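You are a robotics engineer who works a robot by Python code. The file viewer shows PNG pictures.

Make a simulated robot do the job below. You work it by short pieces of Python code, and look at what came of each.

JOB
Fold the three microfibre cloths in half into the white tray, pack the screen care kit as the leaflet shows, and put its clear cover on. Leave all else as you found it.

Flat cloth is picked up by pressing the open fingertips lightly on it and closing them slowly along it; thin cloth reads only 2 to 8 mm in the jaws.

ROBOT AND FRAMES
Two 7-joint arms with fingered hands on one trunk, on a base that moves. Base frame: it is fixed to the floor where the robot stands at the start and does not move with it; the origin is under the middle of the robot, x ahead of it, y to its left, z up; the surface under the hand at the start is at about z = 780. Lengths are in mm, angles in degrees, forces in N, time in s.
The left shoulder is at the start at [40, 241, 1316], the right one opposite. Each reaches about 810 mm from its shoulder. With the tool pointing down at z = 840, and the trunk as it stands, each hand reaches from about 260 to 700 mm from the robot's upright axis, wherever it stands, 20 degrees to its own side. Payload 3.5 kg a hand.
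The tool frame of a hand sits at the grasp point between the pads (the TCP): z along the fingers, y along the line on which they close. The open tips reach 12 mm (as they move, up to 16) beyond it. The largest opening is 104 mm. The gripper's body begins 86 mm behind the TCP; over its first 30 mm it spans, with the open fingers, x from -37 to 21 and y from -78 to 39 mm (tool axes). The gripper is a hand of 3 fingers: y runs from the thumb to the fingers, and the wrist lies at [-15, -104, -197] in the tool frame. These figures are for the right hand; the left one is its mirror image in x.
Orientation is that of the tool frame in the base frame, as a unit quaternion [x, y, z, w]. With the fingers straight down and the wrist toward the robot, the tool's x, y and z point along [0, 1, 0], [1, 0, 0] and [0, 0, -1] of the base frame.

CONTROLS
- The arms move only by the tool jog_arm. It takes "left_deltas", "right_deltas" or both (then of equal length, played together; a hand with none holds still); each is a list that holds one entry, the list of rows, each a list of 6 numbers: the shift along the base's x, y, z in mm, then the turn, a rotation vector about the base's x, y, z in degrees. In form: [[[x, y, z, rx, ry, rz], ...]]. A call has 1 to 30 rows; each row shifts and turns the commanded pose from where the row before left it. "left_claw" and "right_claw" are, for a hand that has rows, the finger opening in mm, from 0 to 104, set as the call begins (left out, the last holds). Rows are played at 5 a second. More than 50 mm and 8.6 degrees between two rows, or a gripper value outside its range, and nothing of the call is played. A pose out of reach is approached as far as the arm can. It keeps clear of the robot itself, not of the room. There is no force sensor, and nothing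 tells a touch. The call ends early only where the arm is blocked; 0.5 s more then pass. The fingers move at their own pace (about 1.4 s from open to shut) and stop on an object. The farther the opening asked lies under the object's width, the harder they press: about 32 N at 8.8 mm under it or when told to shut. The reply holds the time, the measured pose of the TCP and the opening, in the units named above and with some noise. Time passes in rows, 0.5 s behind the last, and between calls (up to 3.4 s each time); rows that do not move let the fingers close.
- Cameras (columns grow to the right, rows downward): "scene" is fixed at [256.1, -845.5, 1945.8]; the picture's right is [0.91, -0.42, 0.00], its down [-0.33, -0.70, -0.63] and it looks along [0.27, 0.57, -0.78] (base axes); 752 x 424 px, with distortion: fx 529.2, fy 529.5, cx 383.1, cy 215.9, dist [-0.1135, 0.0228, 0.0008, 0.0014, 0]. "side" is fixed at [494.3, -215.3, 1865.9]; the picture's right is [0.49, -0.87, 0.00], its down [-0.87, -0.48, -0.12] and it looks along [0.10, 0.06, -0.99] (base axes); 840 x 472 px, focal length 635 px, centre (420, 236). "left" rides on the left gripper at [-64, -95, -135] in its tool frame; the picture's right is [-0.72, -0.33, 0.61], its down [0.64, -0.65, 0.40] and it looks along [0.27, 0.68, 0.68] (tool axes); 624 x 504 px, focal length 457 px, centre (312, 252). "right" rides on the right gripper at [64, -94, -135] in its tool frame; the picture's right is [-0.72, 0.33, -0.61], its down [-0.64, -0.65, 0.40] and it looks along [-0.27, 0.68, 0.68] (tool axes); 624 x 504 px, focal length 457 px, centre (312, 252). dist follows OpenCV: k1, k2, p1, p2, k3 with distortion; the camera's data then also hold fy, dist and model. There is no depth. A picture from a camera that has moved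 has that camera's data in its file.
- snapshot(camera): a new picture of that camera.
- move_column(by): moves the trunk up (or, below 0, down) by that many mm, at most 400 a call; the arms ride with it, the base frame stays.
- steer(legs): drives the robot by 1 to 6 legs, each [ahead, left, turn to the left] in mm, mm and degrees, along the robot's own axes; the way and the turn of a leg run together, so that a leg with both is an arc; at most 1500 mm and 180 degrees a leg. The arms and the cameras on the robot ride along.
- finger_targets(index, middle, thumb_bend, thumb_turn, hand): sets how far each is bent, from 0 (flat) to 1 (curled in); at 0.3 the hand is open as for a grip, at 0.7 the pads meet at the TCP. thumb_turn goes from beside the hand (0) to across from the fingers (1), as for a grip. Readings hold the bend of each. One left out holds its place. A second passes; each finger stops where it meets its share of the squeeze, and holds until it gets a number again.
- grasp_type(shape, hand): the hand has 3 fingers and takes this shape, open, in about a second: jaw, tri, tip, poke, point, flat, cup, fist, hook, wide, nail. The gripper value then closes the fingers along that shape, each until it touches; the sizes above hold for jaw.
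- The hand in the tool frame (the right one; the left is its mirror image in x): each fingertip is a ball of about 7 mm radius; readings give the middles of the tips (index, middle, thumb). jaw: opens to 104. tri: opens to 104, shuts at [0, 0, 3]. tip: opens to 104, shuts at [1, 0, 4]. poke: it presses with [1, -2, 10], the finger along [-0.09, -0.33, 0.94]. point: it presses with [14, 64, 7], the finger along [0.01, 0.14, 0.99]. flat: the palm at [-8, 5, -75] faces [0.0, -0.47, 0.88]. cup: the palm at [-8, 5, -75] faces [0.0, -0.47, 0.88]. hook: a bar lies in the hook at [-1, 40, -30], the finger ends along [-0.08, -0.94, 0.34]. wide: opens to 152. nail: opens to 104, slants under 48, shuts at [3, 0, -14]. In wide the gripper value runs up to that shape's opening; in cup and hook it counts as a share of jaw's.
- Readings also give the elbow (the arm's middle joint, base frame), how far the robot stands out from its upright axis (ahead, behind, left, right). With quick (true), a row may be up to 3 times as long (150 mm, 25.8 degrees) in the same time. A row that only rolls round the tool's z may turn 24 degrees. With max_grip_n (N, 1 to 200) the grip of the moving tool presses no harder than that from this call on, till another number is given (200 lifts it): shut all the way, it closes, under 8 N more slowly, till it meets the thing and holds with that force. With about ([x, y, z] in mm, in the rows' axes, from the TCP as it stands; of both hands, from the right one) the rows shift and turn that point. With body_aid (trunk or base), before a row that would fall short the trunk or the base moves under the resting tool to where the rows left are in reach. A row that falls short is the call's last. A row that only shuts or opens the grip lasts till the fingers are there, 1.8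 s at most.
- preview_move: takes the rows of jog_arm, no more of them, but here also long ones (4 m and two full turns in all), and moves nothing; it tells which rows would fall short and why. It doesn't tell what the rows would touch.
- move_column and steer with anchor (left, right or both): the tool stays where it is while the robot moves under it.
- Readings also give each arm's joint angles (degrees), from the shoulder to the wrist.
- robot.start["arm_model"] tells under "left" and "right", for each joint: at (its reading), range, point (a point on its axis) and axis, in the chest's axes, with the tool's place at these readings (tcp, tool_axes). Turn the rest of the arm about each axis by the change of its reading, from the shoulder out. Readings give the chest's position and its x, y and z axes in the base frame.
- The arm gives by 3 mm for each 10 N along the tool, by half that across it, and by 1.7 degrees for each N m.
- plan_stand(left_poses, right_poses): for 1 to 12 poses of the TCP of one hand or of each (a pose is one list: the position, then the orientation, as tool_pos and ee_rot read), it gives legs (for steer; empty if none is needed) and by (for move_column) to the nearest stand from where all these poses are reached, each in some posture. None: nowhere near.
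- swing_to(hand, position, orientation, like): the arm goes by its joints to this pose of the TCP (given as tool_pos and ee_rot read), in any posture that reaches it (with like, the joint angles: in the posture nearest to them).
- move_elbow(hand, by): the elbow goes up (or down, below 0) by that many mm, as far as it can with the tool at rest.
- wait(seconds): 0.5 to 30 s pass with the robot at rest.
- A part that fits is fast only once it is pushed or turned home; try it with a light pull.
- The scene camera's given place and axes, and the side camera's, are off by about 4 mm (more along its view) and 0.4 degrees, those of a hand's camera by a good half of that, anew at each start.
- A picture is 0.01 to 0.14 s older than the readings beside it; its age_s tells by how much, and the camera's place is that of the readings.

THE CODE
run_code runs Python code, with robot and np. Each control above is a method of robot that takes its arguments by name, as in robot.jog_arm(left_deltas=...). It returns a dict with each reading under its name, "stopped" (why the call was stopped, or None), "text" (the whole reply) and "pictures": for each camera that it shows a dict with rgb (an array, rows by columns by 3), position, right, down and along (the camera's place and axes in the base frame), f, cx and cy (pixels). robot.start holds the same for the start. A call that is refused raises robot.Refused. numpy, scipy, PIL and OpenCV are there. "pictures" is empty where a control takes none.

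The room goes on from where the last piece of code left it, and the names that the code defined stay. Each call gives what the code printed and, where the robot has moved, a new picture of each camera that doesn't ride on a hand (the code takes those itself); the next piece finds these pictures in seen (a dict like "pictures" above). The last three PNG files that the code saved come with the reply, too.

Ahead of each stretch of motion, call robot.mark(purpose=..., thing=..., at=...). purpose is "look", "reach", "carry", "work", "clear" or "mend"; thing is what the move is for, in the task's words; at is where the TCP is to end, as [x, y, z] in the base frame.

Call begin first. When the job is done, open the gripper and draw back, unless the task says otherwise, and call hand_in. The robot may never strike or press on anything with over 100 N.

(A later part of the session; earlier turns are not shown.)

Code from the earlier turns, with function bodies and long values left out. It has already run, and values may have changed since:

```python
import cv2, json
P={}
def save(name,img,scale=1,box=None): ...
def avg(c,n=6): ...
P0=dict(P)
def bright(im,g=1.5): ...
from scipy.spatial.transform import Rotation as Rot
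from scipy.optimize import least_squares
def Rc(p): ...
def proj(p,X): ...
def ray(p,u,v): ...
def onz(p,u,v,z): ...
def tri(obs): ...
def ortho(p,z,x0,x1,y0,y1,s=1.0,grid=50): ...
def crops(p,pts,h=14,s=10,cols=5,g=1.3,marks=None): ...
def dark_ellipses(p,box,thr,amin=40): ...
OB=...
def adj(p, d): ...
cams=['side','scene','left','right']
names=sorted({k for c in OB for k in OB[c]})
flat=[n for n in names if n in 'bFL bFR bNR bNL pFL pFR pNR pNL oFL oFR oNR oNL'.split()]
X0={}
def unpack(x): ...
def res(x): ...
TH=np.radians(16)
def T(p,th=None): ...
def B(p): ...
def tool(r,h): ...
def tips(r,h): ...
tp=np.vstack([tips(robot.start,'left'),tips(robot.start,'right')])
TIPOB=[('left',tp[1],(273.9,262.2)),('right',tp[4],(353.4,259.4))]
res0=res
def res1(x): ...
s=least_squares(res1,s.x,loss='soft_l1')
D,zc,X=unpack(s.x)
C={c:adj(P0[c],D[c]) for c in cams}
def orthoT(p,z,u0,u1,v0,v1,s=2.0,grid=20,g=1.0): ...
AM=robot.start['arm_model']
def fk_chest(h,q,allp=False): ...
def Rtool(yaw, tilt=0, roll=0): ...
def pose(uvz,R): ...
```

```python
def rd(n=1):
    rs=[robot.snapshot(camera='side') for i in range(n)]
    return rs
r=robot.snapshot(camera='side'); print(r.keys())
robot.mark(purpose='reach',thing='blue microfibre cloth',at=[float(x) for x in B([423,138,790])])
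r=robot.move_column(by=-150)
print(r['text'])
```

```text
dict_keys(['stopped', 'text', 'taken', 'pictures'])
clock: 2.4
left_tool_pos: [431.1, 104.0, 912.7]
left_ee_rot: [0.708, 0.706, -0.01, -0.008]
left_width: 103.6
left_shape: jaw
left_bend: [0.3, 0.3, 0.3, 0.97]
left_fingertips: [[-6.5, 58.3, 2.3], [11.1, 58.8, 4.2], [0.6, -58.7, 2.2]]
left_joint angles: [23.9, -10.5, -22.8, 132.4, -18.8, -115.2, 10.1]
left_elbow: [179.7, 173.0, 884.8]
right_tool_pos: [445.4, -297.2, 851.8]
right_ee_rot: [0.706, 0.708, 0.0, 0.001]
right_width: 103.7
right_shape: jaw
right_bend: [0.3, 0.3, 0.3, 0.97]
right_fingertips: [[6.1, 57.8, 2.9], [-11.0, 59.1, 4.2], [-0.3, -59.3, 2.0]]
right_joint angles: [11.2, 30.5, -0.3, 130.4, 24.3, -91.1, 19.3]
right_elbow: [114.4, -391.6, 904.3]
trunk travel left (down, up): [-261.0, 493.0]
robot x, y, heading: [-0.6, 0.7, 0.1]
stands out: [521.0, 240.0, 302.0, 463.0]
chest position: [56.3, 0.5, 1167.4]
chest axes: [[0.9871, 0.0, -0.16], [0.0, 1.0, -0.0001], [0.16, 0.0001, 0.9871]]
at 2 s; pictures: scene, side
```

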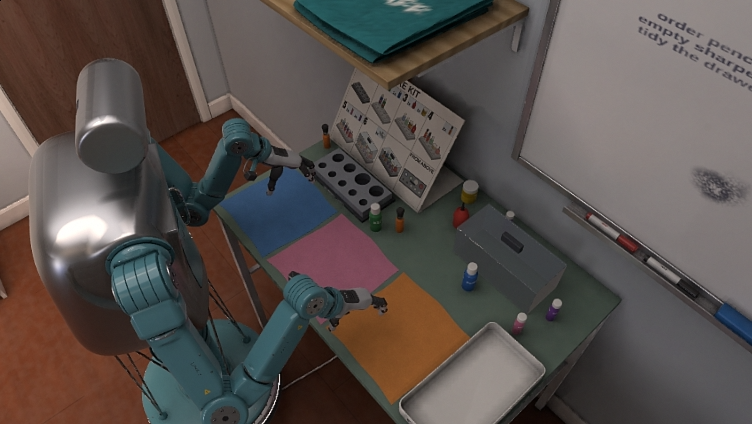

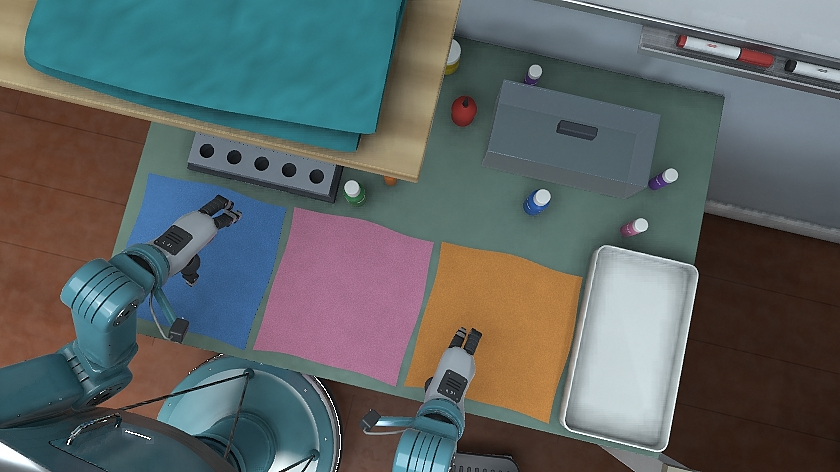

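```python
S=r
LOG=[]
def shot(c,n=3):
    ps=[robot.snapshot(camera=c)['pictures'][c] for i in range(n)]
    p=dict(ps[-1]); p['rgb']=np.mean([q['rgb'] for q in ps],0).astype(np.uint8)
    for k in('position','right','down','along'): p[k]=np.mean([q[k] for q in ps],0)
    p['cam']=c; LOG.append(p); return p
def cal(p): return adj(p,D[p['cam']])
L1=shot('left'); R1=shot('right')
print(robot.snapshot(camera='left')['text'])
print([robot.snapshot(camera='left')['pictures']['left']['position'] for i in range(3)])
save('a.png',np.hstack([L1['rgb'],R1['rgb']]),1.4)
CMD={h:tool(S,h) for h in('left','right')}
def path_rows(p0,R0,wps):
    # wps: list of (pos,R,n rows); straight between
    rows=[]; p,R=np.array(p0,float),R0
    for q,Q,n in wps:
        q=np.array(q,float); dv=(Q*R.inv()).as_rotvec(degrees=True)
        for i in range(n): rows.append([float(x) for x in np.concatenate([(q-p)/n,dv/n])])
        p,R=q,Q
    return rows
gl=(B([423,38+98,795]),Rtool(-8)); gr=(B([423,38-98,795]),Rtool(8))
pv=robot.preview_move(left_deltas=[path_rows(*CMD['left'],[(gl[0]+[0,0,40],gl[1],10),(gl[0],gl[1],2),(gl[0]+[0,0,160],gl[1],5)])],right_deltas=[path_rows(*CMD['right'],[(gr[0]+[0,0,40],gr[1],10),(gr[0],gr[1],2),(gr[0]+[0,0,160],gr[1],5)])])
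print(pv['text'])
```

```text
taken
[array([ 340.1,   40.4, 1050.4]), array([ 340.1,   40.4, 1050.4]), array([ 340.1,   40.4, 1050.4])]
left hand would fall short: row 9, 14, 15, 16, 17 (row 9: joint 4 at its end (1 is at the shoulder); short by 18.0 mm and 1.0 degrees; the last pose is in reach with the trunk moved by 100.0 mm; with body_aid the robot looks for a place from which the rows are in reach)
left fingertips at the last pose, as now bent (base frame): [[429.0, 250.0, 951.0], [427.0, 267.0, 950.0], [312.0, 239.0, 952.0]]
right fingertips at the last pose, as now bent (base frame): [[474.0, 88.0, 952.0], [482.0, 72.0, 951.0], [369.0, 35.0, 953.0]]
at 2 s; pictures: scene, side, a.png
```

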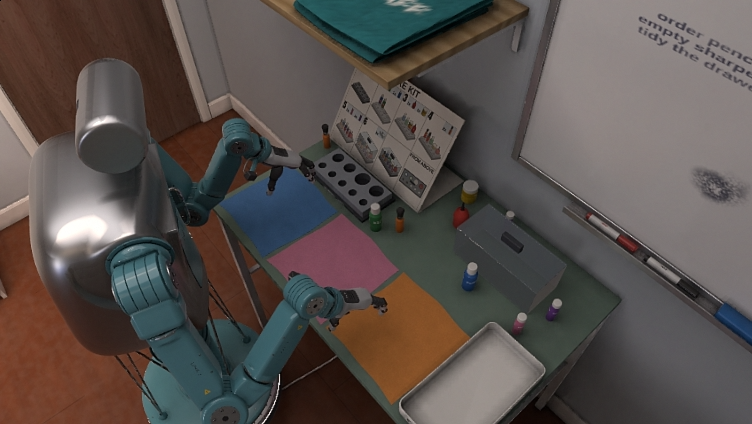

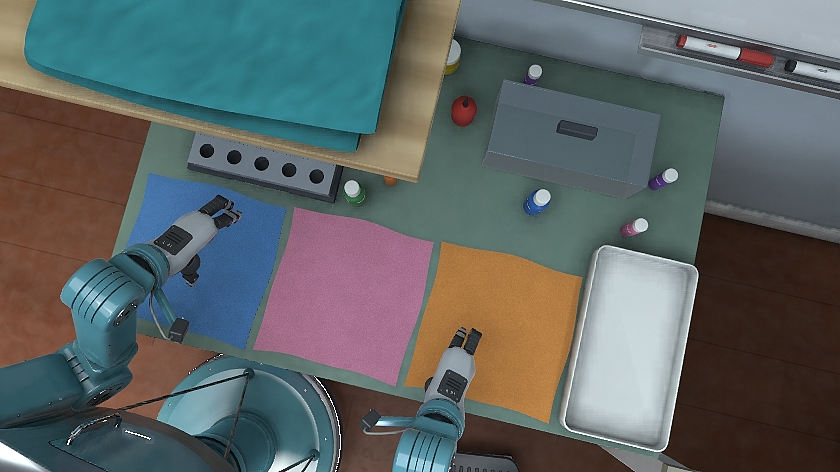

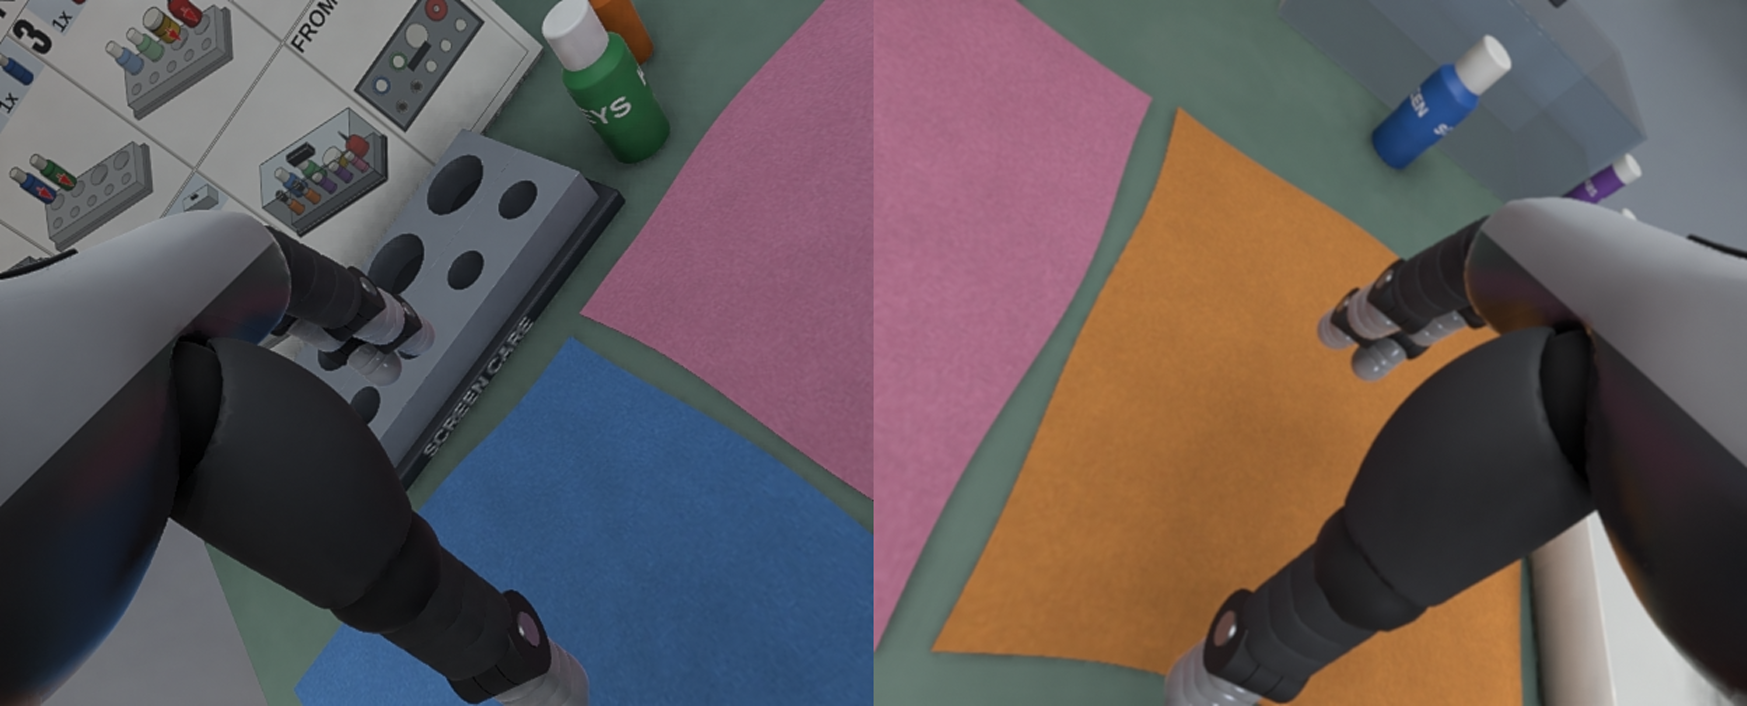

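```python
def rodr(a,t):
    K=np.array([[0,-a[2],a[1]],[a[2],0,-a[0]],[-a[1],a[0],0]]); return np.eye(3)+np.sin(t)*K+(1-np.cos(t))*K@K
KM={h:dict(a=np.array(AM[h]['axis'])/np.linalg.norm(AM[h]['axis'],axis=1)[:,None],p=np.array(AM[h]['point'],float),at=np.array(AM[h]['at']),rng=np.array(AM[h]['range']),tcp=np.array(AM[h]['tcp']),R=np.array(AM[h]['tool_axes']).T) for h in AM}
def fkJ(h,q):
    m=KM[h]; R=np.eye(3); t=np.zeros(3); A=np.zeros((7,3)); Pp=np.zeros((7,3))
    for i in range(7):
        A[i]=R@m['a'][i]; Pp[i]=R@m['p'][i]+t
        Ri=rodr(m['a'][i],np.radians(q[i]-m['at'][i])); t=t+R@(m['p'][i]-Ri@m['p'][i]); R=R@Ri
    p=R@m['tcp']+t
    return p,R@m['R'],np.vstack([np.cross(A,p-Pp).T,A.T*200]),Pp
def chest(st):
    # st: base u, v, heading (table frame), trunk offset from the start
    u,v,hd,dz=st; tilt=np.radians(3.2-dz*0.04); Rz=rodr([0,0,1],np.radians(hd)+TH)
    return B([u,v,0])+Rz@np.array([21-dz*0.238,0,1318.3+dz]),Rz@rodr([0,1,0],tilt)
def ik(h,st,pos,R,q0=None,it=60):
    cp,cR=chest(st); pt=cR.T@(np.array(pos)-cp); Rt=cR.T@R.as_matrix()
    q=np.array(KM[h]['at'] if q0 is None else q0,float); lo,hi=KM[h]['rng'].T
    for k in range(it):
        p,Rr,J,Pp=fkJ(h,q); E_=Rt@Rr.T
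        w=0.5*np.array([E_[2,1]-E_[1,2],E_[0,2]-E_[2,0],E_[1,0]-E_[0,1]]); n=np.linalg.norm(w)
        if n>1e-9: w=w/n*np.arctan2(n,(np.trace(E_)-1)/2)
        e=np.concatenate([pt-p,w*200]); Jp=J.T@np.linalg.inv(J@J.T+np.eye(6)*25)
        g=(np.exp(-(q-lo)/12)-np.exp(-(hi-q)/12))*0.3; g[3]=0
        dq=Jp@e+(np.eye(7)-np.linalg.pinv(J)@J)@g*(k<it-8); dq*=min(1,0.3/ (np.abs(dq).max()+1e-9))
        q=np.clip(q+np.degrees(dq),lo,hi)
    return q,np.linalg.norm(e),T(cR@Pp[3]+cp),T(cR@Pp[5]+cp)
def check(h,st,poses,q0=None,pr=True):
    q=q0; out=[]
    for uvz,R in poses:
        q,e,el,wr=ik(h,st,B(uvz),R,q); lo,hi=KM[h]['rng'].T
        mg=np.minimum(q-lo,hi-q); out.append((e,mg.min()))
        if pr: print(h[0],np.array(uvz),'q',np.round(q).astype(int),'err %.0f'%e,'margin %.0f j%d'%(mg.min(),mg.argmin()+1),'elbow',np.round(el).astype(int))
    return out
cp,cR=chest((0,0,-16,-150)); print(cp,cR@fkJ('left',S['left_joint angles'])[0]+cp,S['left_tool_pos'])
def pickposes(vc,h,zs=(795,950)):
    sg=1 if h=='left' else -1
    return [([423,vc+sg*98,z],Rtool(-8*sg)) for z in zs]
def trayposes(h,tilt=0):
    sg=1 if h=='left' else -1
    return [([447+sg*98,v,z],Rtool(-90-8*sg,tilt)) for v,z in[(-745,930),(-755,885),(-660,800),(-640,880)]]
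for st in [(0,-330,-46,-150),(30,-330,-50,-150),(30,-330,-60,-150),(60,-330,-60,-150),(30,-400,-50,-150),(30,-330,-60,-230)]:
    print(st)
    for h in('left','right'): check(h,st,trayposes(h))
```

```text
[  56.7    0.  1168.3] [431.1 103.4 913.4] [431.1, 104.0, 912.7]
(0, -330, -46, -150)
l [ 545 -745  930] q [ 76   9 -36  49  57 -75 -32] err 0 margin 32 j2 elbow [ 448 -401 1069]
l [ 545 -755  885] q [ 78   9 -47  41  67 -65 -35] err 0 margin 32 j2 elbow [ 445 -406 1072]
l [ 545 -660  800] q [ 61  28 -51  67  69 -59 -30] err 0 margin 51 j2 elbow [ 471 -299 1006]
l [ 545 -640  880] q [ 67  36 -54  80  74 -65 -20] err 0 margin 50 j6 elbow [ 498 -272 1043]
r [ 349 -745  930] q [  48  -19  -30   90  -32 -115   53] err 2 margin 0 j6 elbow [  95 -616  962]
r [ 349 -755  885] q [  47  -12  -36   88  -24 -111   61] err 0 margin 4 j6 elbow [  74 -639  949]
r [ 349 -660  800] q [  39  -12  -52   84  -22 -109   80] err 0 margin 6 j6 elbow [  54 -607  923]
r [ 349 -640  880] q [  36  -23  -43   91  -38 -115   64] err 8 margin 0 j2 elbow [  76 -559  934]
(30, -330, -50, -150)
l [ 545 -745  930] q [ 69  17 -36  67  56 -78 -21] err 0 margin 37 j6 elbow [ 490 -392 1040]
l [ 545 -755  885] q [ 71  19 -47  61  63 -67 -22] err 0 margin 42 j2 elbow [ 493 -389 1042]
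l [ 545 -660  800] q [ 54  35 -49  81  65 -59 -20] err 0 margin 56 j6 elbow [ 509 -287  995]
l [ 545 -640  880] q [ 62  43 -51  92  70 -65 -12] err 0 margin 50 j6 elbow [ 535 -265 1035]
r [ 349 -745  930] q [  45  -20  -32   94  -33 -115   50] err 4 margin 0 j6 elbow [ 102 -608  954]
r [ 349 -755  885] q [  44  -13  -37   91  -25 -112   58] err 0 margin 3 j6 elbow [  79 -630  941]
r [ 349 -660  800] q [  34  -14  -52   88  -27 -108   75] err 0 margin 7 j6 elbow [  55 -588  912]
r [ 349 -640  880] q [  32  -23  -46   95  -40 -115   61] err 11 margin 0 j2 elbow [  79 -550  925]
(30, -330, -60, -150)
l [ 545 -745  930] q [ 60  32 -28  82  58 -81 -15] err 0 margin 34 j6 elbow [ 515 -393 1019]
l [ 545 -755  885] q [ 61  34 -38  78  61 -71 -15] err 0 margin 44 j6 elbow [ 519 -386 1021]
l [ 545 -660  800] q [ 41  48 -37  92  65 -58 -15] err 0 margin 52 j4 elbow [ 528 -283  996]
l [ 545 -640  880] q [ 46  57 -36 103  71 -64  -8] err 0 margin 41 j4 elbow [ 551 -263 1038]
r [ 349 -745  930] q [  93   -6  -90   81   48 -101  105] err 0 margin 14 j6 elbow [  58 -743 1131]
r [ 349 -755  885] q [  97   -7 -103   78   55  -89  111] err 0 margin 16 j2 elbow [  62 -742 1145]
r [ 349 -660  800] q [  79  -15 -103   77   40  -96  119] err 0 margin 8 j2 elbow [  83 -693 1061]
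r [ 349 -640  880] q [  97  -18 -105   84   60  -97  126] err 0 margin 5 j2 elbow [ 101 -699 1148]
(60, -330, -60, -150)
l [ 545 -745  930] q [ 59  32 -31  88  57 -81  -9] err 0 margin 34 j6 elbow [ 543 -390 1014]
l [ 545 -755  885] q [ 60  35 -41  84  60 -70  -9] err 0 margin 45 j6 elbow [ 548 -383 1017]
l [ 545 -660  800] q [ 41  49 -40  98  61 -57  -8] err 0 margin 46 j4 elbow [ 558 -279  996]
l [ 545 -640  880] q [ 47  58 -39 109  68 -63  -1] err 0 margin 35 j4 elbow [ 581 -262 1038]
r [ 349 -745  930] q [  59  -12  -54   91   -3 -115   71] err 21 margin 0 j6 elbow [  78 -676  989]
r [ 349 -755  885] q [ 90   0 -95  88  46 -98 110] err 0 margin 17 j6 elbow [  62 -760 1113]
r [ 349 -660  800] q [  83  -11 -107   86   44  -97  126] err 0 margin 12 j2 elbow [ 101 -715 1076]
r [ 349 -640  880] q [ 101  -14 -108   94   63  -96  133] err 0 margin 9 j2 elbow [ 120 -714 1165]
(30, -400, -50, -150)
l [ 545 -745  930] q [ 62  30 -35  86  62 -80 -15] err 0 margin 35 j6 elbow [ 515 -392 1020]
l [ 545 -755  885] q [ 63  32 -46  82  65 -70 -15] err 0 margin 45 j6 elbow [ 518 -386 1023]
l [ 545 -660  800] q [ 46  47 -46  95  68 -57 -18] err 0 margin 49 j4 elbow [ 517 -285 1000]
l [ 545 -640  880] q [ 53  55 -45 105  74 -63 -11] err 0 margin 39 j4 elbow [ 537 -264 1042]
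r [ 349 -745  930] q [  38  -23  -39   97  -42 -115   51] err 33 margin 0 j2 elbow [  95 -643  940]
r [ 349 -755  885] q [  37  -21  -41   95  -36 -115   58] err 0 margin 0 j6 elbow [  84 -645  931]
r [ 349 -660  800] q [  28  -20  -57   87  -35 -111   78] err 0 margin 3 j2 elbow [  58 -609  910]
r [ 349 -640  880] q [  26  -23  -54   94  -46 -115   64] err 57 margin 0 j2 elbow [  62 -596  913]
(30, -330, -60, -230)
l [ 545 -745  930] q [ 76  41 -39  88  69 -83  -5] err 0 margin 32 j6 elbow [ 557 -397  997]
l [ 545 -755  885] q [ 77  43 -50  86  72 -73  -5] err 0 margin 42 j6 elbow [ 561 -387  999]
l [ 545 -660  800] q [ 58  61 -49 104  73 -58  -4] err 0 margin 40 j4 elbow [ 571 -279  983]
l [ 545 -640  880] q [ 67  67 -48 110  81 -66  -1] err 0 margin 34 j4 elbow [ 581 -265 1021]
r [ 349 -745  930] q [ 119   -6 -100   85   74  -94  112] err 0 margin 17 j2 elbow [  64 -750 1166]
r [ 349 -755  885] q [ 116   -6 -106   85   71  -89  115] err 0 margin 17 j2 elbow [  67 -753 1149]
r [ 349 -660  800] q [ 102  -16 -106   87   61  -97  128] err 0 margin 7 j2 elbow [ 106 -722 1074]
r [ 349 -640  880] q [ 119  -18 -103   90   77  -95  130] err 0 margin 5 j2 elbow [ 108 -704 1156]
at 2 s; pictures: none, as the robot has not moved
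```

```python
def vpose(h,uc,v,z,yaw=90,tilt=0,far='left',d=98):
    sg=1 if h==far else -1
    return ([uc+sg*d,v,z],Rtool(-yaw,tilt) if h=='left' else Rtool(yaw,-tilt))
Q={h:np.array(S[h+'_joint angles']) for h in('left','right')}
print('blue from here')
for h in('left','right'): check(h,(0,0,-16,-150),[vpose(h,423,41,z,85) for z in(850,795,870,940)],Q[h])
for st in [(20,-330,-35,-150),(20,-380,-30,-150),(40,-330,-35,-200)]:
    print(st)
    for h in('left','right'): check(h,st,[vpose(h,447,v,z,85) for v,z in[(-745,930),(-755,885),(-660,800)]]+[vpose(h,423,v,z,85) for v,z in[(-479,795),(-479,930),(-218,795),(-218,930)]],Q[h])
```

```text
blue from here
l [521  41 850] q [ 42  38 -31 102  71 -79 -34] err 0 margin 36 j6 elbow [336 336 972]
l [521  41 795] q [ 41  41 -39  97  72 -68 -38] err 0 margin 47 j4 elbow [331 345 973]
l [521  41 870] q [ 53  47 -45 104  80 -70 -29] err 0 margin 40 j4 elbow [ 357  363 1019]
l [521  41 940] q [ 66  51 -51 107  88 -72 -23] err 0 margin 37 j4 elbow [ 377  372 1067]
r [325  41 850] q [ 61   6 -77 107  61 -71 -10] err 0 margin 29 j2 elbow [ 238 -320  982]
r [325  41 795] q [ 60   7 -85 101  59 -60 -12] err 0 margin 30 j2 elbow [ 233 -326  977]
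r [325  41 870] q [ 73   7 -85 108  67 -63  -3] err 0 margin 30 j2 elbow [ 267 -335 1033]
r [325  41 940] q [ 86   6 -84 111  78 -62   3] err 0 margin 29 j2 elbow [ 290 -339 1100]
(20, -330, -35, -150)
l [ 545 -745  930] q [ 84  -6 -51  36  59 -63 -19] err 0 margin 17 j2 elbow [ 428 -390 1104]
l [ 545 -755  885] q [ 87 -14 -63  14  76 -52 -30] err 0 margin 9 j2 elbow [ 397 -419 1119]
l [ 545 -660  800] q [ 72  15 -74  61  68 -48  -9] err 0 margin 38 j2 elbow [ 471 -289 1036]
l [ 521 -479  795] q [ 62  50 -74 104  62 -46   3] err 0 margin 40 j4 elbow [ 486 -101 1041]
l [ 521 -479  930] q [ 76  54 -69 114  75 -60   7] err 0 margin 30 j4 elbow [ 505  -96 1098]
l [ 521 -218  795] q [ 50  94 -80 116 111 -23 -54] err 0 margin 28 j4 elbow [ 400   67 1165]
l [ 521 -218  930] q [ 64 107 -70 126 115 -43 -43] err 0 margin 18 j4 elbow [ 354   92 1209]
r [ 349 -745  930] q [ 87  34 -77  74 115 -88 -81] err 0 margin 27 j6 elbow [  76 -840 1116]
r [ 349 -755  885] q [ 87  33 -85  70 118 -82 -88] err 0 margin 33 j6 elbow [  78 -838 1111]
r [ 349 -660  800] q [ 77  29 -87  79 109 -68 -79] err 0 margin 47 j6 elbow [  87 -817 1061]
r [ 325 -479  795] q [ 74  17 -93  98  90 -55 -46] err 0 margin 40 j2 elbow [ 129 -773 1036]
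r [ 325 -479  930] q [ 88  18 -85 108 101 -63 -35] err 0 margin 36 j4 elbow [ 144 -792 1111]
r [ 325 -218  795] q [ 55 -23 -91  77  62 -62 -25] err 2 margin 0 j2 elbow [ 184 -562  980]
r [ 325 -218  930] q [ 86 -23 -90  87  84 -59  -9] err 25 margin 0 j2 elbow [ 240 -602 1106]
(20, -380, -30, -150)
l [ 545 -745  930] q [ 81  -2 -55  49  61 -66 -15] err 0 margin 21 j2 elbow [ 440 -386 1086]
l [ 545 -755  885] q [ 83  -4 -71  40  75 -55 -17] err 0 margin 19 j2 elbow [ 435 -395 1093]
l [ 545 -660  800] q [ 72  17 -76  67  70 -48  -9] err 0 margin 40 j2 elbow [ 469 -290 1036]
l [ 521 -479  795] q [ 63  52 -76 105  67 -44  -4] err 0 margin 39 j4 elbow [ 465 -106 1047]
l [ 521 -479  930] q [ 77  56 -70 115  79 -59   2] err 0 margin 29 j4 elbow [ 481  -99 1103]
l [ 521 -218  795] q [ 53  93 -81 111 120 -29 -66] err 0 margin 33 j4 elbow [ 368   46 1159]
l [ 521 -218  930] q [ 67 104 -71 121 119 -48 -52] err 0 margin 23 j4 elbow [ 325   67 1199]
r [ 349 -745  930] q [ 80  41 -69  90 110 -84 -69] err 0 margin 31 j6 elbow [  81 -898 1095]
r [ 349 -755  885] q [ 81  42 -78  87 112 -78 -76] err 0 margin 37 j6 elbow [  78 -899 1095]
r [ 349 -660  800] q [ 73  34 -85  92 102 -63 -67] err 0 margin 52 j6 elbow [ 101 -872 1050]
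r [ 325 -479  795] q [ 70  16 -92 103  80 -55 -34] err 0 margin 39 j2 elbow [ 163 -806 1021]
r [ 325 -479  930] q [ 86  17 -84 113  93 -62 -23] err 0 margin 31 j4 elbow [ 187 -823 1101]
r [ 325 -218  795] q [ 53 -23 -90  72  57 -62 -21] err 51 margin 0 j2 elbow [ 198 -594  973]
r [ 325 -218  930] q [ 86 -23 -90  83  80 -58  -3] err 67 margin 0 j2 elbow [ 263 -631 1104]
(40, -330, -35, -200)
l [ 545 -745  930] q [ 88  -1 -55  52  60 -70  -6] err 0 margin 22 j2 elbow [ 476 -379 1060]
l [ 545 -755  885] q [ 90  -1 -71  47  72 -59  -6] err 0 margin 22 j2 elbow [ 475 -381 1065]
l [ 545 -660  800] q [ 79  20 -77  76  66 -53   5] err 0 margin 43 j2 elbow [ 519 -277 1009]
l [ 521 -479  795] q [ 70  55 -76 116  61 -50  13] err 0 margin 28 j4 elbow [ 524  -95 1018]
l [ 521 -479  930] q [ 88  56 -71 121  78 -64  15] err 0 margin 23 j4 elbow [ 539  -98 1079]
l [ 521 -218  795] q [ 63 104 -86 127 107 -27 -46] err 0 margin 17 j4 elbow [ 394   81 1144]
l [ 521 -218  930] q [ 79 113 -71 133 117 -52 -38] err 0 margin 11 j4 elbow [ 348  100 1158]
r [ 349 -745  930] q [ 95  40 -78  84 120 -88 -75] err 0 margin 27 j6 elbow [  77 -862 1093]
r [ 349 -755  885] q [ 94  41 -85  82 121 -83 -81] err 0 margin 32 j6 elbow [  75 -862 1087]
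r [ 349 -660  800] q [ 84  36 -88  93 111 -68 -71] err 0 margin 47 j6 elbow [  91 -847 1040]
r [ 325 -479  795] q [ 82  21 -94 111  90 -55 -36] err 0 margin 33 j4 elbow [ 155 -801 1017]
r [ 325 -479  930] q [ 97  21 -83 116 105 -63 -28] err 0 margin 28 j4 elbow [ 168 -810 1095]
r [ 325 -218  795] q [ 63 -23 -91  89  62 -66 -13] err 0 margin 0 j2 elbow [ 228 -580  949]
r [ 325 -218  930] q [104 -23 -89  94  93 -52   0] err 25 margin 0 j2 elbow [ 275 -612 1129]
at 2 s; pictures: none, as the robot has not moved
```

```python
from scipy.spatial.transform import Slerp
from scipy.interpolate import PchipInterpolator
def sync(r):
    global S
    S=r
    for h in('left','right'): CMD[h]=tool(r,h)
def plan(h,wps,step=40,dang=7.0,n=None,ease=True):
    # wps: [(uvz,R)], table frame; a smooth path through them
    ps=[CMD[h][0]]+[B(w[0]) for w in wps]; Rs=[CMD[h][1]]+[w[1] for w in wps]
    ln=[max(np.linalg.norm(ps[i+1]-ps[i])/step,np.degrees((Rs[i+1]*Rs[i].inv()).magnitude())/dang,1e-3) for i in range(len(wps))]
    t=np.concatenate([[0],np.cumsum(ln)]); need=int(np.ceil(t[-1]+(1.5 if ease and t[-1]>1.5 else 0)))
    if n is None: n=max(need,1)
    w=np.ones(n)
    if ease and n>=4: w[0]=0.5; w[-1]=0.35; w[-2]=0.75
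    s=np.concatenate([[0],np.cumsum(w)]); s=np.clip(s/s[-1]*t[-1],0,t[-1])
    pp=PchipInterpolator(t,T(np.array(ps)))(s); RR=Slerp(t,Rot.concatenate(Rs))(s); pp=B(pp)
    rows=[[float(x) for x in np.concatenate([pp[i+1]-pp[i],(RR[i+1]*RR[i].inv()).as_rotvec(degrees=True)])] for i in range(n)]
    return rows,need
def report(r,hs=('left','right')):
    if r.get('stopped'): print('STOPPED',r['stopped'])
    for h in hs:
        p,R=tool(r,h)
        print(h,'at',T(p),'off',T(p-CMD[h][0]),'ang',T((R*CMD[h][1].inv()).as_rotvec(degrees=True)),'w',r[h+'_width'],'q',np.round(r[h+'_joint angles']).astype(int),'elbow',np.round(T(r[h+'_elbow'])).astype(int))
    print('t',r['clock'],'chest z',r['chest position'][2],'base',T([*r['robot x, y, heading'][:2],0])[:2],round(r['robot x, y, heading'][2]-16,1))
def go(left=None,right=None,lc=None,rc=None,step=40,dang=7.0,n=None,ease=True,preview=False,pr=True,hold=0,**kw):
    global S
    W={h:w for h,w in(('left',left),('right',right)) if w is not None}
    N=n or max(plan(h,w,step,dang,None,ease)[1] for h,w in W.items()); N=max(N,1)
    a={h+'_deltas':[plan(h,w,step,dang,N,ease)[0]+[[0.]*6]*hold] for h,w in W.items()}
    pv=robot.preview_move(**a)['text']
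    if preview: print(N,'rows',pv); return
    if 'fall short' in pv and not kw.pop('force',False): raise RuntimeError(pv)
    if lc is not None: a['left_claw']=lc
    if rc is not None: a['right_claw']=rc
    r=robot.jog_arm(**a,**kw); S=r
    for h,w in W.items(): CMD[h]=(B(w[-1][0]),w[-1][1])
    if pr or r.get('stopped'): report(r,list(W))
    if r.get('stopped'): print(r['text']); raise RuntimeError('stopped')
    return r
def mark(purpose,thing,uvz): robot.mark(purpose=purpose,thing=thing,at=[round(float(x),1) for x in B(uvz)])
RL,RR_=Rtool(-90),Rtool(90)
go(left=[([523,42,812],RL)],right=[([327,46,812],RR_)],preview=True)
```

```text
17 rows every row is in reach
left fingertips at the last pose, as now bent (base frame): [[504.0, 128.0, 807.0], [520.0, 132.0, 806.0], [477.0, 242.0, 809.0]]
right fingertips at the last pose, as now bent (base frame): [[280.0, 189.0, 808.0], [296.0, 194.0, 807.0], [318.0, 78.0, 810.0]]
at 2 s; pictures: scene, side
```

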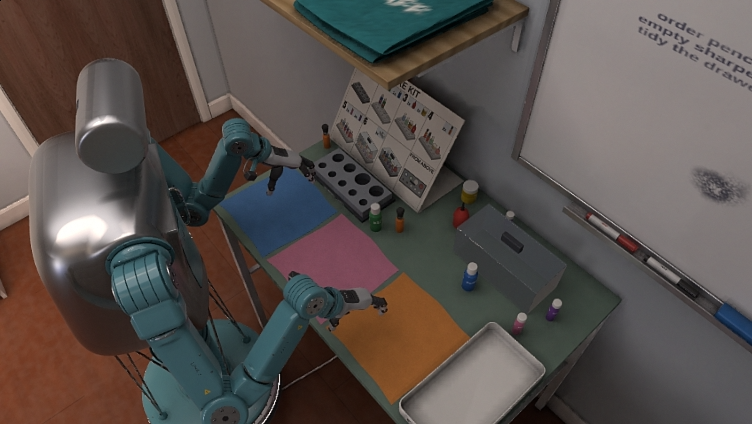

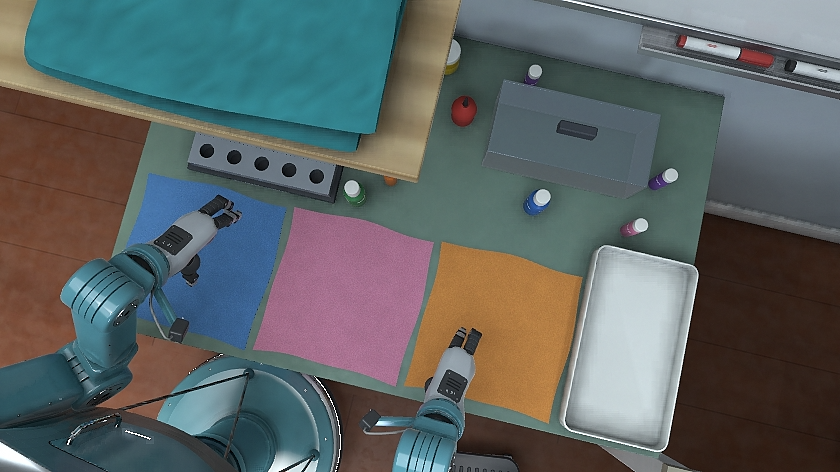

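```python
mark('reach','blue microfibre cloth',[523,42,795])
r=go(left=[([523,42,812],RL)],right=[([327,46,812],RR_)],lc=44,rc=44)
print(r['left_fingertips'],r['right_fingertips'],r['left_bend'],r['right_bend'],r.keys(),r['pictures'].keys())
L2=shot('left'); R2=shot('right')
save('a.png',np.hstack([L2['rgb'],R2['rgb']]),1.4)
```

```text
left at [525.1  43.2 809.5] off [ 2.1  1.2 -2.5] ang [ 0.1 -0.2  0.1] w 42.9 q [ 34  25 -17  96  61 -89 -50] elbow [309 290 926]
right at [327.4  45.7 811. ] off [ 0.4 -0.3 -1. ] ang [ 0.   0.2 -0.3] w 43.1 q [ 41  -1 -62 100  50 -83 -31] elbow [ 181 -269  915]
t 6.2 chest z 1167.3 base [-0.3  0.8] -15.9
[[-5.8, 28.4, 4.3], [10.3, 29.3, 4.9], [0.7, -29.5, 2.6]] [[6.1, 28.8, 3.9], [-11.0, 29.2, 4.2], [-0.2, -29.9, 3.4]] [0.53, 0.53, 0.54, 1.0] [0.53, 0.53, 0.54, 1.0] dict_keys(['stopped', 'text', 'clock', 'left_tool_pos', 'left_ee_rot', 'left_width', 'left_shape', 'left_bend', 'left_fingertips', 'left_joint angles', 'left_elbow', 'right_tool_pos', 'right_ee_rot', 'right_width', 'right_shape', 'right_bend', 'right_fingertips', 'right_joint angles', 'right_elbow', "left joints allow a turn about the tool's z of", "right joints allow a turn about the tool's z of", 'trunk travel left (down, up)', 'robot x, y, heading', 'stands out', 'chest position', 'chest axes', 'pictures']) dict_keys([])
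at 6 s; pictures: scene, side, a.png
```

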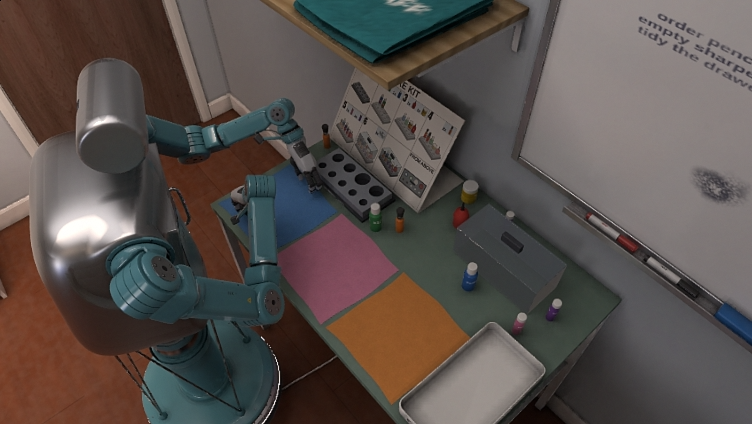

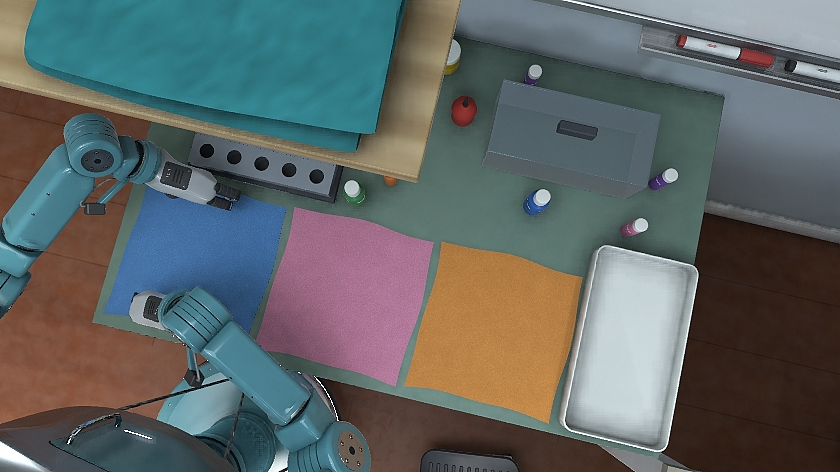

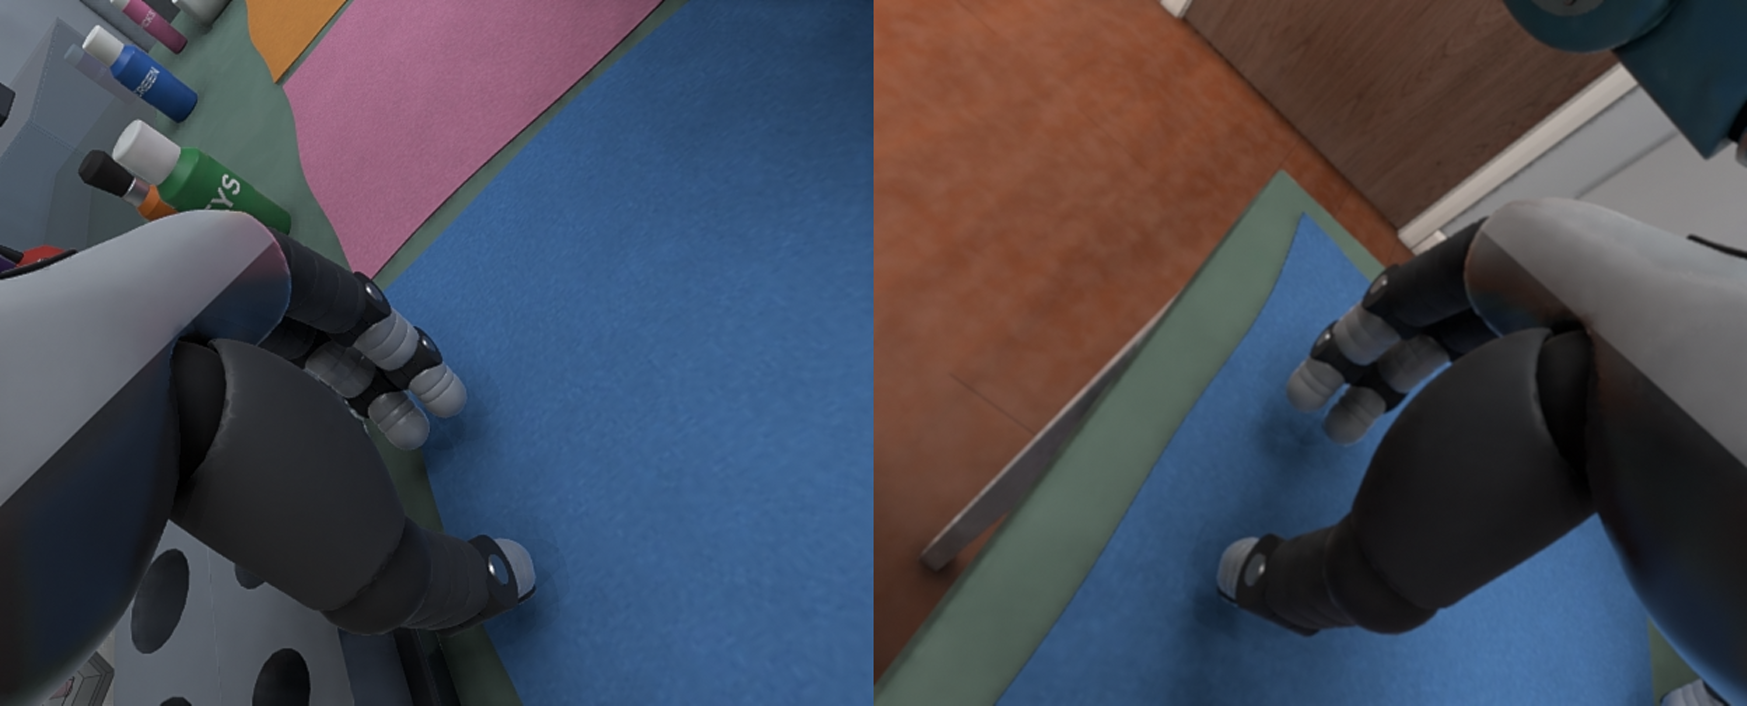

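```python
sync(S)
SD=shot('side'); SC=shot('scene')
save('a.png',bright(SD['rgb'],2.0),6,(400,425,560,472))
save('b.png',np.hstack([cv2.resize(bright(SC['rgb'][40:424,0:300],1.5),None,fx=2.5,fy=2.5,interpolation=cv2.INTER_CUBIC),cv2.resize(bright(SD['rgb'][280:472,0:200],1.3),None,fx=5,fy=5,interpolation=cv2.INTER_CUBIC)]))
for uv in [(421,458),(421,471),(430,450),(510,458)]: print(T(onz(C['side'],*uv,0)),T(onz(C['side'],*uv,300)))
Q={h:np.array(S[h+'_joint angles']) for h in('left','right')}
for st in [(30,-190,-45,-150),(30,-190,-45,-300),(60,-190,-45,-250),(60,-190,-45,-300),(60,-190,-40,-350)]:
  for tl in (0,20):
    print(st,tl)
    for h in('left','right'): check(h,st,[vpose(h,447,v,z,90,tl) for v,z in[(-745,920),(-660,800)]],Q[h])
```

```text
[  25.9 -448.1    0. ] [  88.8 -431.2  300. ]
[  -8.7 -456.2    0. ] [  59.8 -438.   300. ]
[  53.1 -468.     0. ] [ 111.6 -447.9  300. ]
[  83.5 -694.1    0. ] [ 137.1 -637.7  300. ]
(30, -190, -45, -150) 0
l [ 545 -745  920] q [ 92 -18 -37   2  48 -52 -32] err 72 margin 0 j4 elbow [ 397 -337 1116]
l [ 545 -660  800] q [ 75  -4 -56  22  67 -47 -31] err 18 margin 19 j2 elbow [ 398 -329 1086]
r [ 349 -745  920] q [  91    8  -57   20   87 -111 -119] err 43 margin 4 j6 elbow [ 141 -614 1159]
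r [ 349 -660  800] q [  79    2  -66   19   93  -97 -120] err 13 margin 17 j4 elbow [ 158 -577 1090]
(30, -190, -45, -150) 20
l [ 545 -745  920] q [ 82  -8 -46  19  73 -38 -41] err 30 margin 15 j2 elbow [ 391 -342 1129]
l [ 545 -660  800] q [ 65   8 -55  42  80 -30 -40] err 0 margin 31 j2 elbow [ 451 -244 1010]
r [ 349 -745  920] q [  96    6  -84   26   99  -96 -114] err 0 margin 19 j6 elbow [ 125 -631 1148]
r [ 349 -660  800] q [ 84  12 -92  51  99 -79 -98] err 0 margin 35 j2 elbow [  96 -643 1087]
(30, -190, -45, -300) 0
l [ 545 -745  920] q [106 -13 -33  19  45 -72 -21] err 40 margin 10 j2 elbow [ 400 -369 1079]
l [ 545 -660  800] q [ 87   8 -52  57  59 -70  -8] err 0 margin 31 j2 elbow [ 501 -290  934]
r [ 349 -745  920] q [ 116    0  -74    2  106 -115 -120] err 24 margin 0 j4 elbow [ 139 -661 1064]
r [ 349 -660  800] q [ 108  -23  -84    2  100 -115 -162] err 221 margin 0 j2 elbow [ 229 -525 1028]
(30, -190, -45, -300) 20
l [ 545 -745  920] q [ 96   0 -46  44  63 -56 -15] err 0 margin 23 j2 elbow [ 479 -325  986]
l [ 545 -660  800] q [ 77  21 -54  77  60 -49  -3] err 0 margin 44 j2 elbow [ 526 -223  889]
r [ 349 -745  920] q [ 124   15 -105   45  126 -100 -103] err 0 margin 15 j6 elbow [ 106 -676 1102]
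r [ 349 -660  800] q [ 112   21 -100   75  116  -82  -84] err 0 margin 33 j6 elbow [  86 -702 1045]
(60, -190, -45, -250) 0
l [ 545 -745  920] q [104 -17 -40  10  53 -63 -23] err 30 margin 6 j2 elbow [ 450 -354 1055]
l [ 545 -660  800] q [ 170  -10   47    2  139  -35 -172] err 1174 margin 0 j1 elbow [ 327 -201 1345]
r [ 349 -745  920] q [ 109    7  -96   13  127 -115 -121] err 11 margin 0 j6 elbow [ 173 -645 1091]
r [ 349 -660  800] q [  98   24  -94   62  125  -88 -100] err 0 margin 27 j6 elbow [  94 -701 1035]
(60, -190, -45, -250) 20
l [ 545 -745  920] q [ 89   0 -50  48  61 -51 -11] err 0 margin 23 j2 elbow [ 497 -314 1006]
l [ 545 -660  800] q [ 71  19 -58  76  56 -42   0] err 0 margin 42 j2 elbow [ 536 -217  920]
r [ 349 -745  920] q [ 117   23 -102   57  121  -95 -100] err 0 margin 20 j6 elbow [  97 -694 1127]
r [ 349 -660  800] q [ 105   25 -101   80  110  -78  -84] err 0 margin 37 j6 elbow [  88 -706 1065]
(60, -190, -45, -300) 0
l [ 545 -745  920] q [107 -15 -35  19  47 -72 -18] err 26 margin 8 j2 elbow [ 418 -373 1080]
l [ 545 -660  800] q [ 86   9 -56  65  59 -70  -1] err 0 margin 32 j2 elbow [ 533 -286  929]
r [ 349 -745  920] q [ 118   12 -104   24  139 -115 -114] err 3 margin 0 j6 elbow [ 151 -673 1075]
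r [ 349 -660  800] q [106  27 -94  68 129 -90 -95] err 0 margin 25 j6 elbow [  89 -717 1013]
(60, -190, -45, -300) 20
l [ 545 -745  920] q [ 95   2 -50  53  61 -56  -6] err 0 margin 25 j2 elbow [ 513 -320  976]
l [ 545 -660  800] q [ 77  22 -58  83  55 -49   6] err 0 margin 45 j2 elbow [ 557 -221  889]
r [ 349 -745  920] q [ 126   23 -105   58  127  -98  -99] err 0 margin 17 j6 elbow [  98 -696 1109]
r [ 349 -660  800] q [ 113   27 -101   84  115  -81  -81] err 0 margin 34 j6 elbow [  87 -716 1048]
(60, -190, -40, -350) 0
l [ 545 -745  920] q [111 -18 -38  25  49 -76 -13] err 47 margin 5 j2 elbow [ 424 -355 1037]
l [ 545 -660  800] q [ 98   3 -63  58  68 -70   0] err 0 margin 26 j2 elbow [ 533 -286  928]
r [ 349 -745  920] q [ 129   27 -106   44  144 -113 -104] err 0 margin 2 j6 elbow [ 128 -710 1059]
r [ 349 -660  800] q [113  39 -93  80 132 -90 -88] err 0 margin 25 j6 elbow [  85 -743  988]
(60, -190, -40, -350) 20
l [ 545 -745  920] q [108  -6 -59  40  74 -54  -9] err 0 margin 17 j2 elbow [ 499 -320  983]
l [ 545 -660  800] q [ 92  17 -69  80  63 -47  11] err 0 margin 40 j2 elbow [ 572 -220  894]
r [ 349 -745  920] q [ 136   32 -107   66  130 -101  -95] err 0 margin 14 j6 elbow [  97 -712 1087]
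r [ 349 -660  800] q [ 122   37 -100   94  118  -84  -76] err 0 margin 31 j6 elbow [  88 -737 1024]
at 6 s; pictures: a.png, b.png
```

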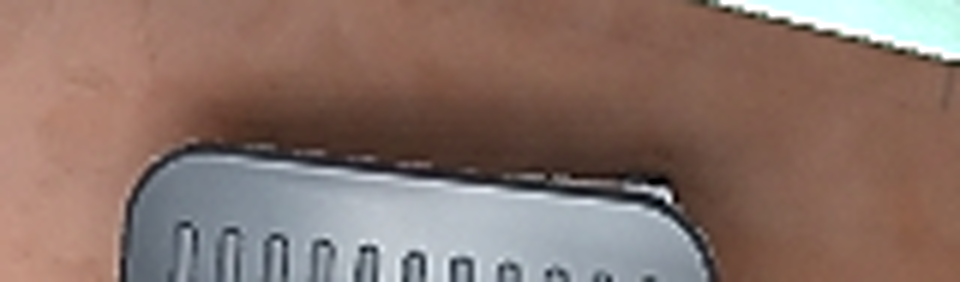

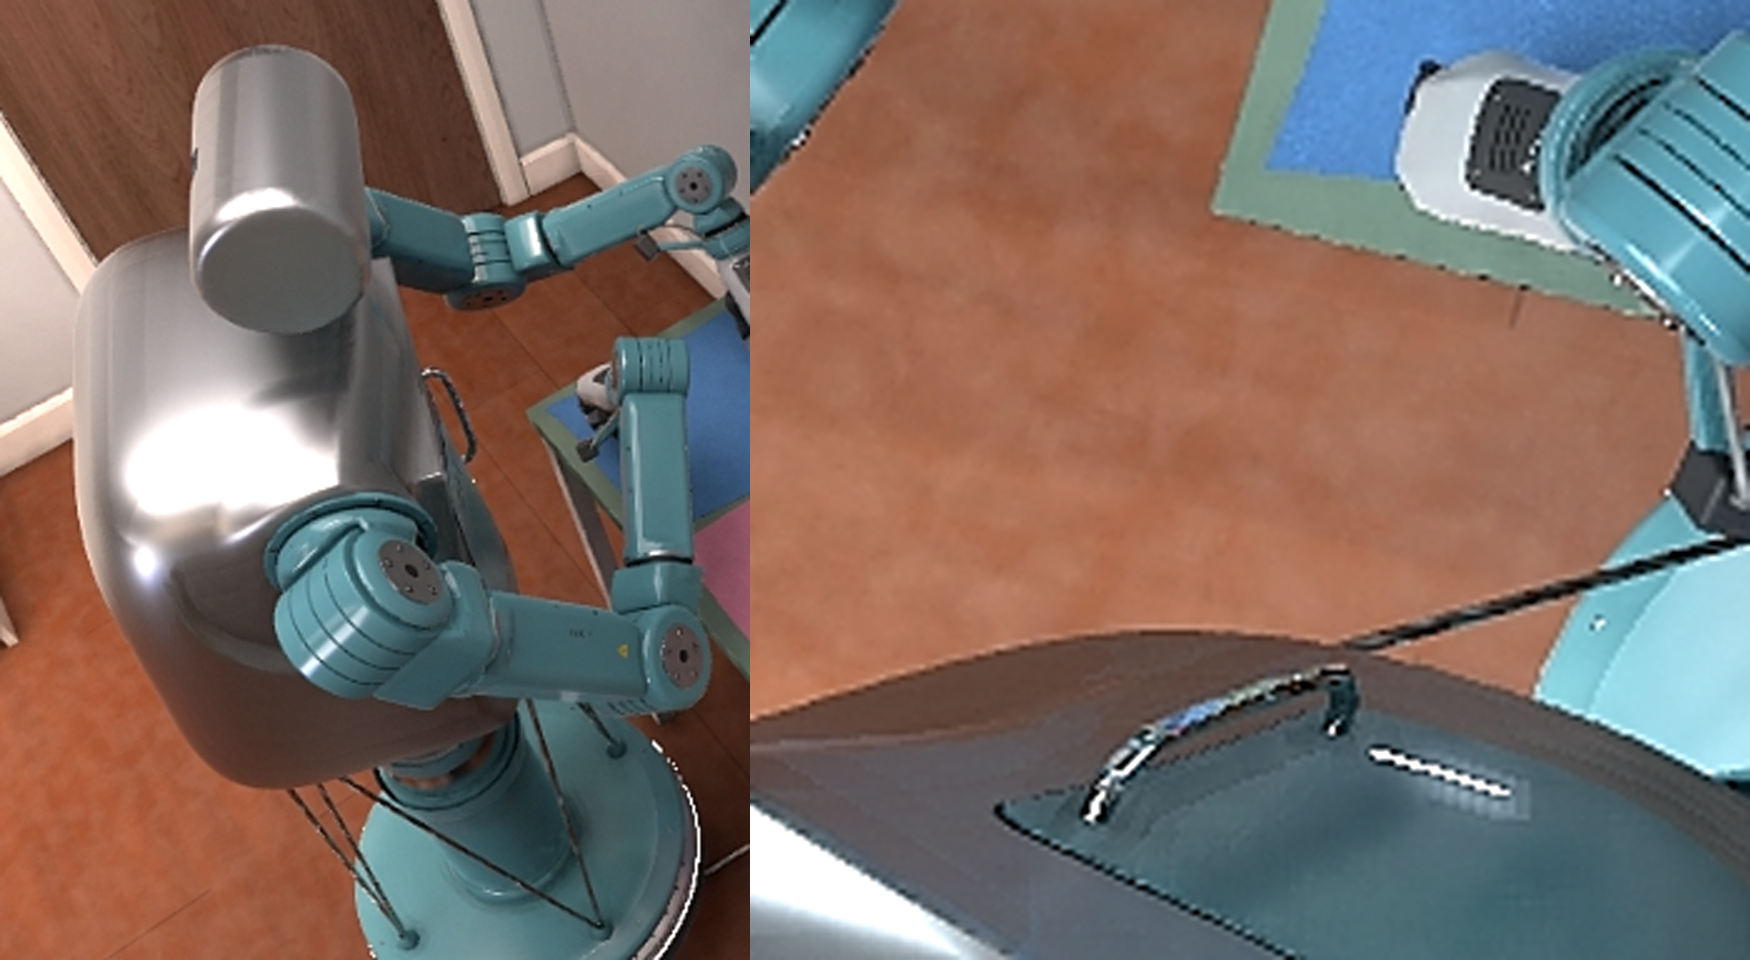

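```python
cp=np.array(S['chest position']); cR=np.array(S['chest axes']).T
for a,b in [((69,443),(169,190)),((117,427),(186,223)),((50,441),(166,186))]:
    Xh,e=tri([(C['side'],*a),(C['scene'],*b)]); print(cR.T@(Xh-cp),e)
def draw(p,curves,s=2,g=1.3):
    im=cv2.resize(bright(p['rgb'],g),None,fx=s,fy=s,interpolation=cv2.INTER_CUBIC)
    for k,cv in enumerate(curves):
        uv=(proj(p,cv)+.5)*s-.5
        cv2.polylines(im,[np.round(uv*16).astype(np.int32)],False,[(255,255,0),(0,255,0),(255,0,255),(0,255,255),(255,80,80)][k%5],1,cv2.LINE_AA,4)
    return im
def sect(z,xf,xb,w,n=3.0):
    t=np.linspace(0,2*np.pi,60); c,s_=np.cos(t),np.sin(t)
    return np.stack([(xf+xb)/2+(xf-xb)/2*np.sign(c)*abs(c)**(2/n),w*np.sign(s_)*abs(s_)**(2/n),np.full(60,z)],1)
secs=[sect(50,110,-140,175),sect(-100,125,-140,175),sect(-250,125,-130,165),sect(-400,110,-110,140)]
cur=[s_@cR.T+cp for s_ in secs]
save('a.png',draw(cal(SC),cur,2.5)[:,:900]); save('b.png',draw(cal(SD),cur,3)[900:,:1100])
cp0=np.array(robot.start['chest position']); cR0=np.array(robot.start['chest axes']).T
save('c.png',draw(C['scene'],[s_@cR0.T+cp0 for s_ in secs],2.5)[:,:900])
```

```text
[ 108.7   82.5 -100.2] [array([ 0.5, -0.3]), array([-0.3, -0.1])]
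[ 130.6   77.6 -216.9] [array([ 1.7, -1.1]), array([-1.1, -0.3])]
[ 101.9  103.3 -103.5] [array([ 3.1, -1.8]), array([-1.6, -0.6])]
at 6 s; pictures: a.png, b.png, c.png
```

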